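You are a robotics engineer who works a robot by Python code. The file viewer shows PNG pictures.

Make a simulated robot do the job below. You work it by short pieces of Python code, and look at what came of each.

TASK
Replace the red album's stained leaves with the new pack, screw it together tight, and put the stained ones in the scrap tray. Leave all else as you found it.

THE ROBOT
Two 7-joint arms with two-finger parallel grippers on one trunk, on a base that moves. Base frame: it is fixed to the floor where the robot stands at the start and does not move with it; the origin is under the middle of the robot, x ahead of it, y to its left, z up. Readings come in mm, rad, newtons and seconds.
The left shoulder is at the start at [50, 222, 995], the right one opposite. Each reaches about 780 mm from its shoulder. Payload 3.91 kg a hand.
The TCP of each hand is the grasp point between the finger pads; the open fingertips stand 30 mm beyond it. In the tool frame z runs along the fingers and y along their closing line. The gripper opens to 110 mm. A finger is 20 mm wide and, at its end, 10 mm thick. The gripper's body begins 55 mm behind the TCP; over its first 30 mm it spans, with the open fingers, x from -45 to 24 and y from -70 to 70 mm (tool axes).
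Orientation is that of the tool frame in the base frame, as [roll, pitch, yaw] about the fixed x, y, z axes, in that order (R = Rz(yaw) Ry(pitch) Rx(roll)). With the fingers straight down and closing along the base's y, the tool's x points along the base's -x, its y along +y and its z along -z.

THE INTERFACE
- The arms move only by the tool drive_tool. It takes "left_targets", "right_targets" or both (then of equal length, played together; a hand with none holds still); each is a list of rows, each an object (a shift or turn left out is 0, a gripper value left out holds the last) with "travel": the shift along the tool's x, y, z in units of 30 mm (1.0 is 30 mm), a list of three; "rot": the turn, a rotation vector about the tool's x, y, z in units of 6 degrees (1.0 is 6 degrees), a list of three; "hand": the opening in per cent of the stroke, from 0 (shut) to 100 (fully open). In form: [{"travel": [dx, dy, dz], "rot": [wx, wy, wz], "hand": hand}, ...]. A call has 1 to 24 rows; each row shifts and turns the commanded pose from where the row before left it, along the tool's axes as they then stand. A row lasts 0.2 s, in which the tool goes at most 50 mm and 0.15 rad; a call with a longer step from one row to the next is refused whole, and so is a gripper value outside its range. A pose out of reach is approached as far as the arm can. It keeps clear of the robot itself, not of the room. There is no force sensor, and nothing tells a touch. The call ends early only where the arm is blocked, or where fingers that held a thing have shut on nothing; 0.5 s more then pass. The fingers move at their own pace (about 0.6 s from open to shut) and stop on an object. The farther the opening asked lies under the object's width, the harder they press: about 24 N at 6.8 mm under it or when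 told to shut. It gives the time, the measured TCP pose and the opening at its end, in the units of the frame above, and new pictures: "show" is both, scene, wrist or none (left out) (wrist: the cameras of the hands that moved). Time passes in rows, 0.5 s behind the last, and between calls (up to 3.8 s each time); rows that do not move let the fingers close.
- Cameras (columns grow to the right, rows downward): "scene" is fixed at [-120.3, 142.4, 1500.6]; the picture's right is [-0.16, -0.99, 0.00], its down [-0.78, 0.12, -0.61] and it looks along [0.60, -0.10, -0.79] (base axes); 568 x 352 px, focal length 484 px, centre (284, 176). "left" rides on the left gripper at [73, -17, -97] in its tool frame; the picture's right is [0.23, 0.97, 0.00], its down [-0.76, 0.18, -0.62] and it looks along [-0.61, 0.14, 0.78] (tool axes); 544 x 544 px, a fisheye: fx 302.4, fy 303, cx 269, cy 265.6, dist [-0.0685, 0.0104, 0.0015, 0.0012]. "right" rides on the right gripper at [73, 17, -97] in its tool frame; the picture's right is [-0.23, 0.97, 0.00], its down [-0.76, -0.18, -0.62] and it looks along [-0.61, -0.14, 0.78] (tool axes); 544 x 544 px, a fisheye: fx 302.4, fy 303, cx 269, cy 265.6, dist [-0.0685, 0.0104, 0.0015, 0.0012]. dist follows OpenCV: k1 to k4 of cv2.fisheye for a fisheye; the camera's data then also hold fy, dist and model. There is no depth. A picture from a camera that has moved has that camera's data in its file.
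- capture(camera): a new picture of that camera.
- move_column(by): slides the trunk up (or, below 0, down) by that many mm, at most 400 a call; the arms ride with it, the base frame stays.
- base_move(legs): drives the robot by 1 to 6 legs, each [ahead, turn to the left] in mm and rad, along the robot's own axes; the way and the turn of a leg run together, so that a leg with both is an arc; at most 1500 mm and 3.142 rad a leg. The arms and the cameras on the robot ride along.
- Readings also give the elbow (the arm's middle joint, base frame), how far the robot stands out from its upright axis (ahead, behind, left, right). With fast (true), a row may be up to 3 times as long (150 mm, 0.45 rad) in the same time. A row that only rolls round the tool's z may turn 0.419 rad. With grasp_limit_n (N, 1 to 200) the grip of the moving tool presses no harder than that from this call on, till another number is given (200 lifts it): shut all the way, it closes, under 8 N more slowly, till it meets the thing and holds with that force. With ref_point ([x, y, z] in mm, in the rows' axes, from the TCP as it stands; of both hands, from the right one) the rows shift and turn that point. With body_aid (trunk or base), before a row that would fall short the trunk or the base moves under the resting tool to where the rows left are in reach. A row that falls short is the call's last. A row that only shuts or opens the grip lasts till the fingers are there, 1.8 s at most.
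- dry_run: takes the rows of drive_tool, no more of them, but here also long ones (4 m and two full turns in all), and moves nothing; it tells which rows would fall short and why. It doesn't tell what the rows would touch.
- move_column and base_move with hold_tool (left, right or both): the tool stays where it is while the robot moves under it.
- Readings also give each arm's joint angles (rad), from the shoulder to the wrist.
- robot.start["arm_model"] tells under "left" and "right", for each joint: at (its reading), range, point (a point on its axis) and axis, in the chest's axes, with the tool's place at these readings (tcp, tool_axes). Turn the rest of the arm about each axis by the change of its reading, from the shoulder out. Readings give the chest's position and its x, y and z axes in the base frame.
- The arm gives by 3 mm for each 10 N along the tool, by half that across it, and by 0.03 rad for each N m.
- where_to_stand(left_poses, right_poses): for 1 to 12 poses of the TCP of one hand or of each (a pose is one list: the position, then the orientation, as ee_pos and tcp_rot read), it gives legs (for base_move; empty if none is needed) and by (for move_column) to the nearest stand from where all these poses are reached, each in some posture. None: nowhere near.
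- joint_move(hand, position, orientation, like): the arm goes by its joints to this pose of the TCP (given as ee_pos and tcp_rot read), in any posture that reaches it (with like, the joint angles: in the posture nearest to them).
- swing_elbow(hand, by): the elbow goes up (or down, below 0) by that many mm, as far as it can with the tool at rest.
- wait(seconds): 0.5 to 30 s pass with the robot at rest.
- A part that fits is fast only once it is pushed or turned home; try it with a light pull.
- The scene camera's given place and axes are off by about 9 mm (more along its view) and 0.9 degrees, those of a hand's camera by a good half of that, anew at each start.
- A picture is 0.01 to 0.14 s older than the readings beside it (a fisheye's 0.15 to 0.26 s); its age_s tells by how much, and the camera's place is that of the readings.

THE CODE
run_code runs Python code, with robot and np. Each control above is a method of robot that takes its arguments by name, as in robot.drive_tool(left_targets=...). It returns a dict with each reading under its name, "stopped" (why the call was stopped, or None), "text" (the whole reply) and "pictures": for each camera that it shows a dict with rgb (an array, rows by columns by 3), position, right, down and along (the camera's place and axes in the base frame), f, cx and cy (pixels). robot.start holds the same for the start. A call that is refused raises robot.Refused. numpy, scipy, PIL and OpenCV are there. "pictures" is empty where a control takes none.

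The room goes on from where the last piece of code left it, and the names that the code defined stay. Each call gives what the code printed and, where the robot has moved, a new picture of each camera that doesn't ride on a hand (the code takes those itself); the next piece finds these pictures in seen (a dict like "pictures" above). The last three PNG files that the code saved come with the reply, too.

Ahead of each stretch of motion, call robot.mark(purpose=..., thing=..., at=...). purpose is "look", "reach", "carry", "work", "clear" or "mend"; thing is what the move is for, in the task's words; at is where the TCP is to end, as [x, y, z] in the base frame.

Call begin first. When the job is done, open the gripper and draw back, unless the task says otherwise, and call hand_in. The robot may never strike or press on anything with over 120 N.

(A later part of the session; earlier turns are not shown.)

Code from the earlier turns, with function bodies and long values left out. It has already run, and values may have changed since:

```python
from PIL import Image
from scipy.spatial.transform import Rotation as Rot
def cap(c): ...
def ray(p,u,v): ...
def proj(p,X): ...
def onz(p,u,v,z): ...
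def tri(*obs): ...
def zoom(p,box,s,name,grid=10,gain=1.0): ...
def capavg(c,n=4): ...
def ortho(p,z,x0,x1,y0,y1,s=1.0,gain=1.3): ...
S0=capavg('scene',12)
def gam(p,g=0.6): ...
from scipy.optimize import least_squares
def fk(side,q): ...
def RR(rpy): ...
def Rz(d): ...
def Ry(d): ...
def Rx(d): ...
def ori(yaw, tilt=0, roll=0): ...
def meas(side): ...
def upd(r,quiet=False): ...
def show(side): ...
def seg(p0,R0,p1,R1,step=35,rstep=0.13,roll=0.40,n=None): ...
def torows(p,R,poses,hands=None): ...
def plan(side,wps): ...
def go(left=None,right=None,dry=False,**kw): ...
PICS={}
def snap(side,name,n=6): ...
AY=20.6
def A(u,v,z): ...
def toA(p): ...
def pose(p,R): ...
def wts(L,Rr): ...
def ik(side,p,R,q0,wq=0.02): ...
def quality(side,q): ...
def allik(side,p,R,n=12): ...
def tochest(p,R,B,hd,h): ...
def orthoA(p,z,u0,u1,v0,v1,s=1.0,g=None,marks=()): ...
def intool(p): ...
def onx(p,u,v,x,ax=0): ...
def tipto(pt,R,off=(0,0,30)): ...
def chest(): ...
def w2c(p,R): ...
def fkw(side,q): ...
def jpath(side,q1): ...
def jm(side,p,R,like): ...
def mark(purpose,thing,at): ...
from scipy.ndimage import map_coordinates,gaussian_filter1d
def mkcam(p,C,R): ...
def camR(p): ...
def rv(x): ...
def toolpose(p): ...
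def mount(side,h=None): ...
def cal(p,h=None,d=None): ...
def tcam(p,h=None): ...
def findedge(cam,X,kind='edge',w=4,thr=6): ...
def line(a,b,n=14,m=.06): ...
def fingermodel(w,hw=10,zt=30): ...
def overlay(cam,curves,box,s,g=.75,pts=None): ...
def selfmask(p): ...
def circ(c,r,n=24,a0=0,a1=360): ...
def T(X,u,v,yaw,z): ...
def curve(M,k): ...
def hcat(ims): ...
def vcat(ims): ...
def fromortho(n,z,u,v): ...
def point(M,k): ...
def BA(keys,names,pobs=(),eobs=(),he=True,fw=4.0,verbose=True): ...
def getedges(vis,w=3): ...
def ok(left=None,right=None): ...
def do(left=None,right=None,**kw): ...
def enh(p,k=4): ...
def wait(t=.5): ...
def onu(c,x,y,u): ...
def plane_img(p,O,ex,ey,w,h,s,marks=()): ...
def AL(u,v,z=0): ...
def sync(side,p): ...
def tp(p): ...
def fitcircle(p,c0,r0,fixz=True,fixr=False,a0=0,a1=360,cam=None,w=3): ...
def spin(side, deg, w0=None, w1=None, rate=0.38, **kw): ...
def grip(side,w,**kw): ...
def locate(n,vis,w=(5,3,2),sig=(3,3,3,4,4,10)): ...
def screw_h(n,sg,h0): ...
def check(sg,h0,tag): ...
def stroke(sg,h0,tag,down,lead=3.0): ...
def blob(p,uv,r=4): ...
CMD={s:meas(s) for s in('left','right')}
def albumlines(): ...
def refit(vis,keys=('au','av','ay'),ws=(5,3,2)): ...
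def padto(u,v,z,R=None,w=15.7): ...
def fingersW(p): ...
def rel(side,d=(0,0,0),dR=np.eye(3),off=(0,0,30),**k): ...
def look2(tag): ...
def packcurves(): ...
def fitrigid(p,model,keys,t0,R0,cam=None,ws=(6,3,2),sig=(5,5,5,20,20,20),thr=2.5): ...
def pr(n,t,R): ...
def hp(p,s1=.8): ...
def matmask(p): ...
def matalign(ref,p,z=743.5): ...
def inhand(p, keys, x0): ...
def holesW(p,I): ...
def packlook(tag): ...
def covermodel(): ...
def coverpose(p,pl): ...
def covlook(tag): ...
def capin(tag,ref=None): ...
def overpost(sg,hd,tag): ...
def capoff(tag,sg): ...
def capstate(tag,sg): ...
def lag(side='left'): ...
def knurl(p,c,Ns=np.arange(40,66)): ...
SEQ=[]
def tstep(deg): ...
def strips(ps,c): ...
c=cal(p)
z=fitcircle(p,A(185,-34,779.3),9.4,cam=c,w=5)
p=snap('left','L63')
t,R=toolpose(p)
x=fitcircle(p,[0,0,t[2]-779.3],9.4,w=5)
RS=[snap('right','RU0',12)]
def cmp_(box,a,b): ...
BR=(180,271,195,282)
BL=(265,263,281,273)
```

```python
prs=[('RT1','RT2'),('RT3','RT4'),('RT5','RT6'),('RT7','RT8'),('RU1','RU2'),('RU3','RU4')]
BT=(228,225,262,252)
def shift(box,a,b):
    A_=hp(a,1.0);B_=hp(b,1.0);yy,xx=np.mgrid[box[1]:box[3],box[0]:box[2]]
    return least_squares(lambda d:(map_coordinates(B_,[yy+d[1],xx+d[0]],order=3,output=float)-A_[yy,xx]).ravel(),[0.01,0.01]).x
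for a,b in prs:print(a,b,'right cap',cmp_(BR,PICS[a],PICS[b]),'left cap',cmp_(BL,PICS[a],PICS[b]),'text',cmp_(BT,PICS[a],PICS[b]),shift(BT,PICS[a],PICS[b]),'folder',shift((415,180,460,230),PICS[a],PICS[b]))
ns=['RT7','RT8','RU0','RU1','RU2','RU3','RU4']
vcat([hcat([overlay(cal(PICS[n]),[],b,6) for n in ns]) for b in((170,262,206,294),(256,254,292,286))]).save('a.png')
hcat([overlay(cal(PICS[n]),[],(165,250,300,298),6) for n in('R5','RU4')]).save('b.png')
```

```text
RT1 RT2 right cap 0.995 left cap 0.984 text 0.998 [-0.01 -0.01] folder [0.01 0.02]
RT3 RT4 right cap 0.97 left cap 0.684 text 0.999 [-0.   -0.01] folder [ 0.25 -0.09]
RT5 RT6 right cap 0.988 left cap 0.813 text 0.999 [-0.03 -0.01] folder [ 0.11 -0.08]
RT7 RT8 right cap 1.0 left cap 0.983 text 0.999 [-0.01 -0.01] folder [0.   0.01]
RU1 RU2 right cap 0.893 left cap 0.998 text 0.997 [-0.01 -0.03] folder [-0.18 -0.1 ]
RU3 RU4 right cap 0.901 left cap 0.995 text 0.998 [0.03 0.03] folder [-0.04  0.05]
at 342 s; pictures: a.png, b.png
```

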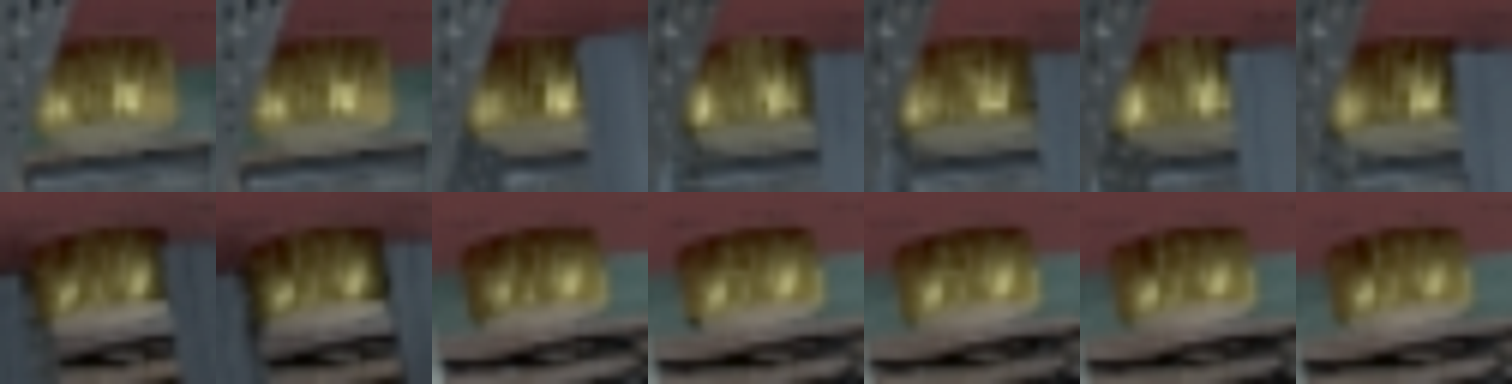

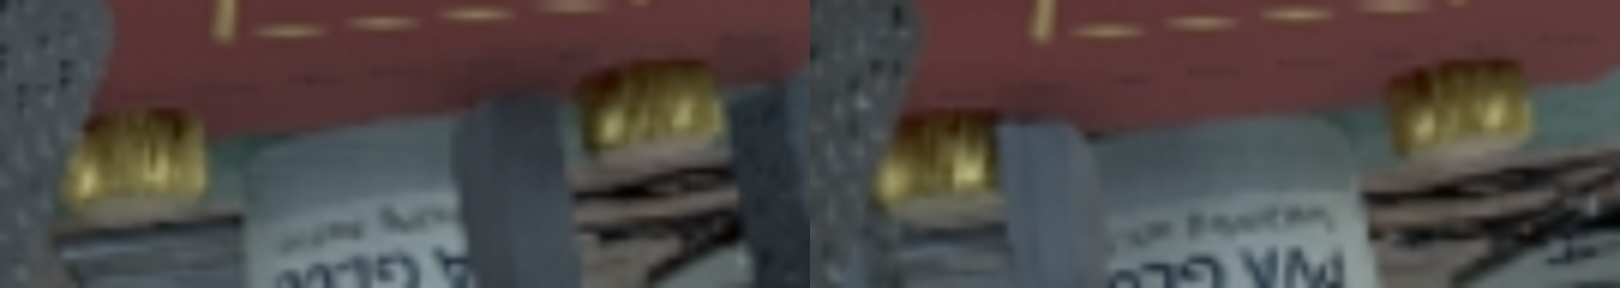

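```python
def capplace(n,sg):
    p=PICS[n];locate(n,'gN gF gL gR cr '+('cL' if sg<0 else 'cR'),sig=(3,3,3,1,1,10));c=cal(p);x=fitcircle(p,A(185.2,5.8+sg*39.8,779.3),9.4,cam=c,w=4)
    print('    ',n,'hd',round(np.degrees(np.arctan2(*(-Rz(-AY)@tp(p)[1][:,0])[1::-1]))),toA(x[:3])[:2],x[3].round(2),'yaw lag',np.degrees(Rot.from_matrix(tp(p)[1]@p['cmd'][1].T).as_rotvec())[2].round(2))
nm=lambda p:[k for k,v in PICS.items() if v is p][0]
import io,contextlib
buf=io.StringIO()
with contextlib.redirect_stdout(buf):
    for n in ['L51','L53','L54']+[nm(p) for p in SEQ[6:8]]+['L63']+[nm(p) for p in SEQ[-4:]]:capplace(n,-1)
    for n in ['L60','L62']+[nm(p) for p in SEQ[8:14]]:capplace(n,1)
print('\n'.join(l for l in buf.getvalue().split('\n') if 'located' not in l))
def edge_y(p,x0,x1,y0,y1,f):
    a=f(p['rgb'].astype(float))[y0:y1,x0:x1].mean(1);g_=abs(np.gradient(a));g_=np.clip(g_-g_.max()*.3,0,None);return y0+(g_*np.arange(len(a))).sum()/g_.sum()
f=lambda a:(a[...,1]-a[...,2])/(a.sum(2)+1)
for n in['R5','R15','R51','R53','R54','RT1','RT2','R56','R60','R62','RT4','RT6','RT8','RU0','RU1','RU2','RU3','RU4']:
    p=PICS[n];print(n,'right top',round(edge_y(p,184,194,278,292,f),2),'left top',round(edge_y(p,270,280,269,281,f),2),'text',shift(BT,PICS['RT2'],p))
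```

```text
L51 hd 164 [183.54 -33.98] 9.62 yaw lag 0.24
     L53 hd 164 [184.56 -34.18] 9.46 yaw lag 0.25
     L54 hd 164 [185.11 -34.26] 9.41 yaw lag 0.08
     T111 hd -164 [185.57 -34.01] 9.34 yaw lag 0.72
     T113 hd -169 [185.48 -33.92] 9.38 yaw lag 0.74
     L63 hd -135 [185.26 -33.92] 9.44 yaw lag 0.2
     T142 hd -168 [185.5  -33.79] 9.33 yaw lag 0.2
     T144 hd -173 [185.33 -34.01] 9.39 yaw lag 0.44
     T146 hd -158 [185.37 -33.71] 9.39 yaw lag 0.59
     T148 hd -164 [185.46 -33.97] 9.34 yaw lag 0.35
     L60 hd 168 [183.22  45.51] 9.57 yaw lag 0.29
     L62 hd 168 [184.9  45.3] 9.39 yaw lag 0.2
     T128 hd -159 [185.04  45.31] 9.3 yaw lag 0.76
     T130 hd -165 [185.42  45.45] 9.38 yaw lag 0.64
     T132 hd 173 [185.38  45.06] 9.28 yaw lag 0.29
     T134 hd 167 [185.34  45.27] 9.29 yaw lag 0.46
     T136 hd -153 [185.35  45.48] 9.33 yaw lag 0.25
     T138 hd -158 [185.06  45.05] 9.28 yaw lag 0.42

R5 right top 284.03 left top 272.66 text [-2.07 -0.15]
R15 right top 283.35 left top 277.23 text [-2.38 -0.25]
R51 right top 286.5 left top 272.85 text [ 0.23 -0.02]
R53 right top 285.22 left top 272.23 text [0.12 0.02]
R54 right top 284.29 left top 271.96 text [ 0.   -0.01]
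RT1 right top 283.71 left top 273.1 text [0.01 0.01]
RT2 right top 283.81 left top 272.76 text [0. 0.]
R56 right top 284.39 left top 271.74 text [-0.03 -0.04]
R60 right top 284.26 left top 276.17 text [0.03 0.02]
R62 right top 284.3 left top 273.76 text [-0.16  0.06]
RT4 right top 284.06 left top 272.75 text [-0.33 -0.1 ]
RT6 right top 283.88 left top 272.71 text [-0.35 -0.13]
RT8 right top 283.97 left top 272.39 text [-0.36 -0.17]
RU0 right top 283.99 left top 272.4 text [-0.4  -0.18]
RU1 right top 283.84 left top 272.47 text [-0.38 -0.14]
RU2 right top 283.92 left top 272.33 text [-0.39 -0.17]
RU3 right top 283.94 left top 272.34 text [-0.36 -0.16]
RU4 right top 283.75 left top 272.46 text [-0.34 -0.13]
at 342 s; pictures: none, as the robot has not moved
```

```python
z0=meas('left')[0][2]
go([dict(d=[0,0,2.5],n=2)]);wait();show('left');p=snap('left','L64');capplace('L64',-1);print('rise',meas('left')[0][2]-z0,'hand over cover',tp(p)[0][2]-tp(SEQ[-1])[0][2])
if tp(p)[0][2]-tp(SEQ[-1])[0][2]<1.0:
    mark('clear','red album',A(170,20,895))
    go([dict(d=[0,0,-2.5],n=1)]);grip('left',60);CMD={s:meas(s) for s in('left','right')}
    do([dict(d=[0,0,30],n=2),dict(p=A(170,20,895),w=110,n=6)],[dict(d=[0,0,30],n=2),dict(p=A(70,-330,915),R=ori(AY+5,12),w=110)]);wait()
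    L65=snap('left','L65');R65=snap('right','R65');S65=snap('scene','S65')
    zoom(gam(L65,.75),(0,0,544,350),2,'a.png',grid=50);zoom(gam(R65,.75),(0,0,544,350),2,'b.png',grid=50)
    hcat([Image.fromarray(gam(s,.75)['rgb']).crop((0,60,260,280)).resize((780,660),Image.BICUBIC) for s in(S0,S65)]).save('c.png')
```

```text
left [546.  378.8 799.1] rpy [179.97  -0.17  36.33] w 20.8 err [-0.09  0.2  -3.4 ] [ 0.07 -0.16 -0.07] q [1.459, 0.066, -1.627, 0.92, 1.517, -1.449, -2.227] t 342.4
left [546.6 380.3 800.3] rpy [179.97  -0.34  36.5 ] w 20.8 err [ 0.51  1.7  -2.2 ] [ 0.18 -0.3   0.1 ] q [1.459, 0.068, -1.627, 0.92, 1.517, -1.449, -2.225] t 342.9
L64 located [ 1.05 -0.97  0.65  0.03 -0.02  1.55] res 0.12
     L64 hd -164 [185.43 -33.92] 9.33 yaw lag 0.23
rise 1.1999999999999318 hand over cover -0.015786362788162478
left [546.6 380.4 800.3] rpy [179.97  -0.34  36.5 ] w 20.8 err [0.51 1.8  0.3 ] [ 0.18 -0.3   0.1 ] q [1.457, 0.066, -1.627, 0.918, 1.517, -1.449, -2.225] t 343.4
left [546.7 379.  800.1] rpy [179.91  -0.34  36.5 ] w 60.1 err [0.61 0.4  0.1 ] [ 0.13 -0.33  0.1 ] q [1.457, 0.066, -1.627, 0.92, 1.515, -1.447, -2.224] t 344.0
left [514.1 423.5 895.2] rpy [179.91  -0.23  36.5 ] w 110.1 err [1.01 0.27 0.2 ] [-0.07  0.09  0.  ] q [1.621, 0.26, -1.569, 1.122, 1.606, -1.602, -2.22] t 346.9
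right [542.3  58.8 913.9] rpy [-179.79   11.63 -154.58] w 110.2 err [-0.33 -1.63 -1.1 ] [-0.34  0.25 -0.23] q [1.702, 1.168, -1.559, 2.265, 1.501, -1.574, 1.23] t 346.9
at 347 s; pictures: scene, a.png, b.png, c.png
```

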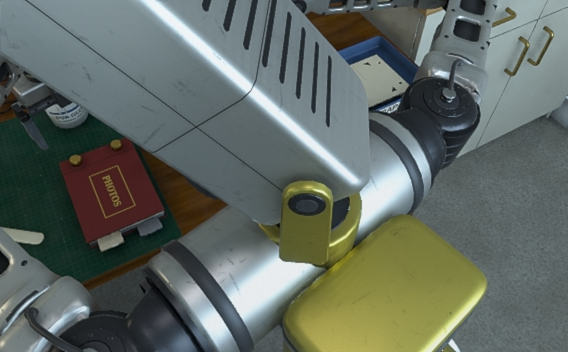

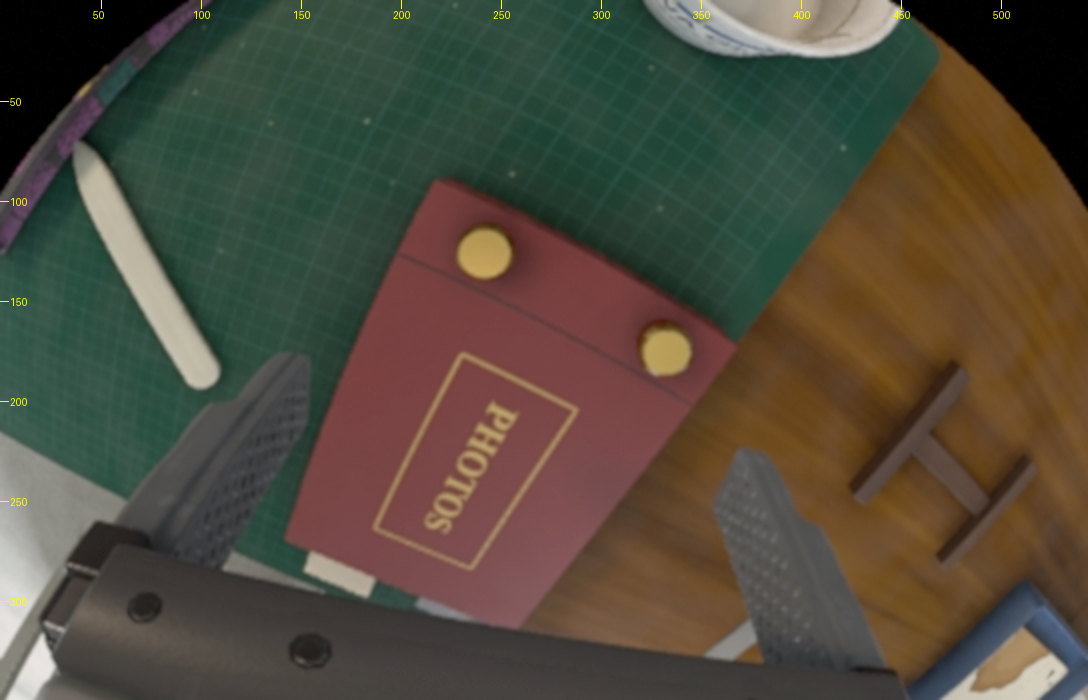

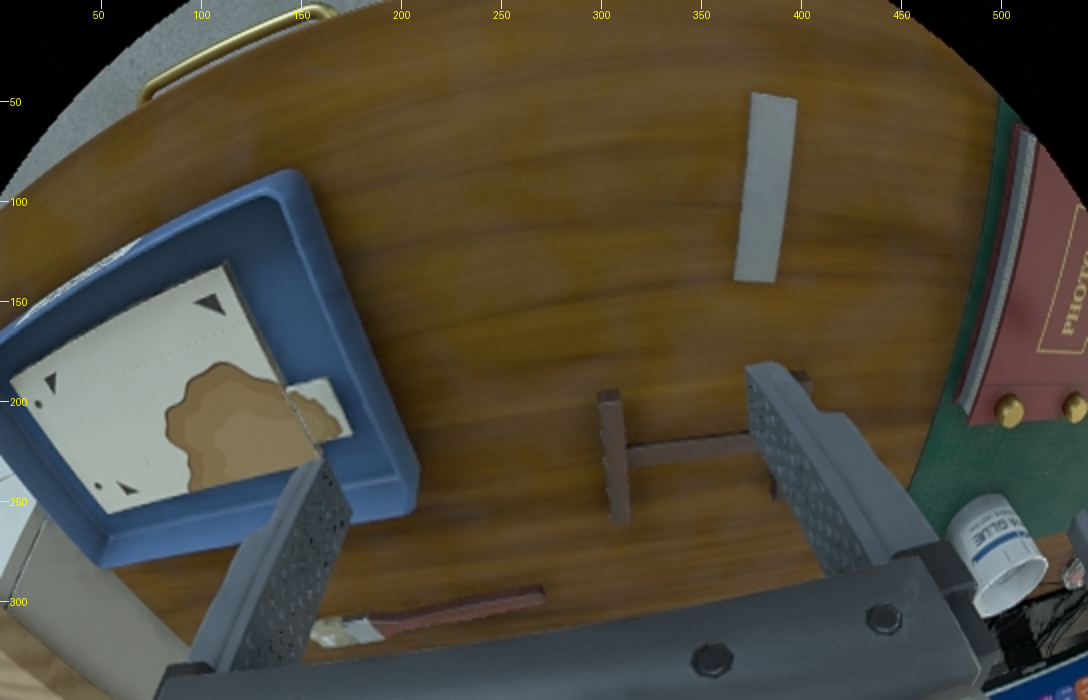

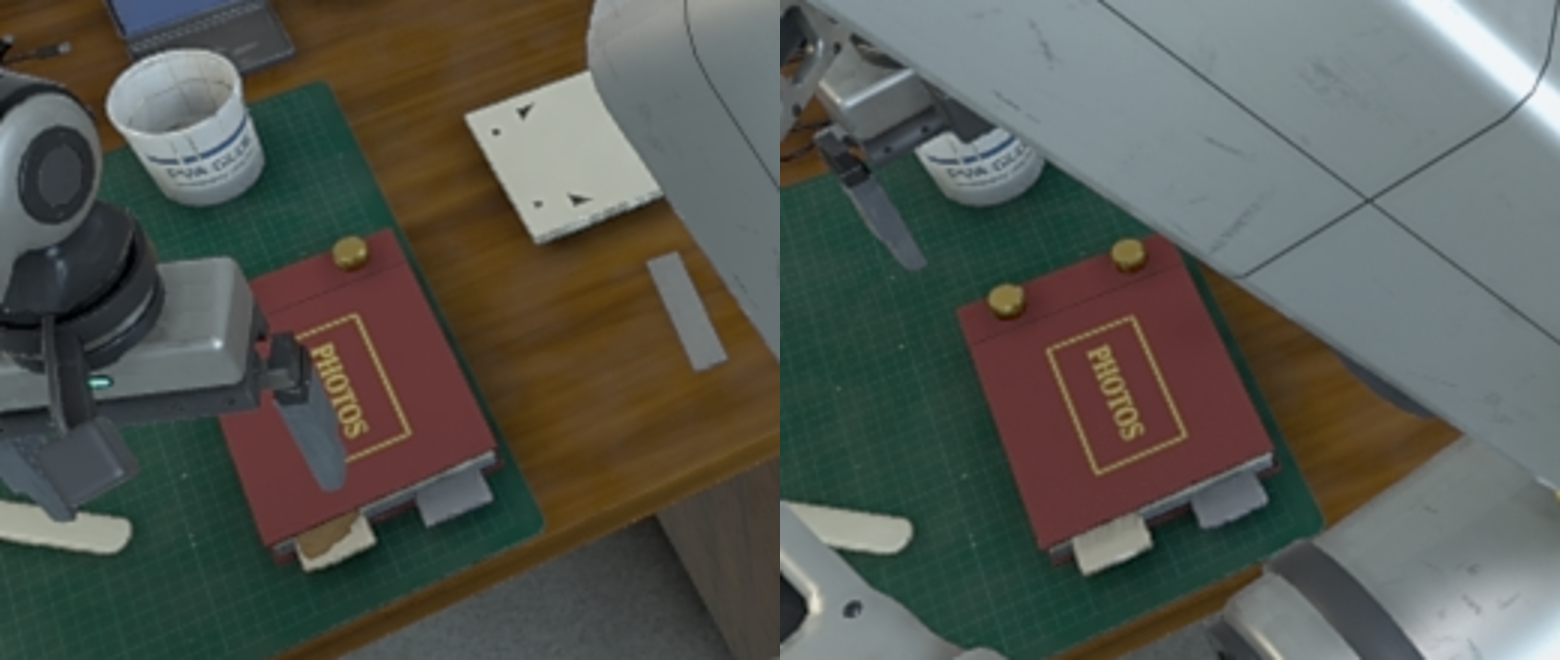

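Request:
hand_in()

```text
Handed in.
```

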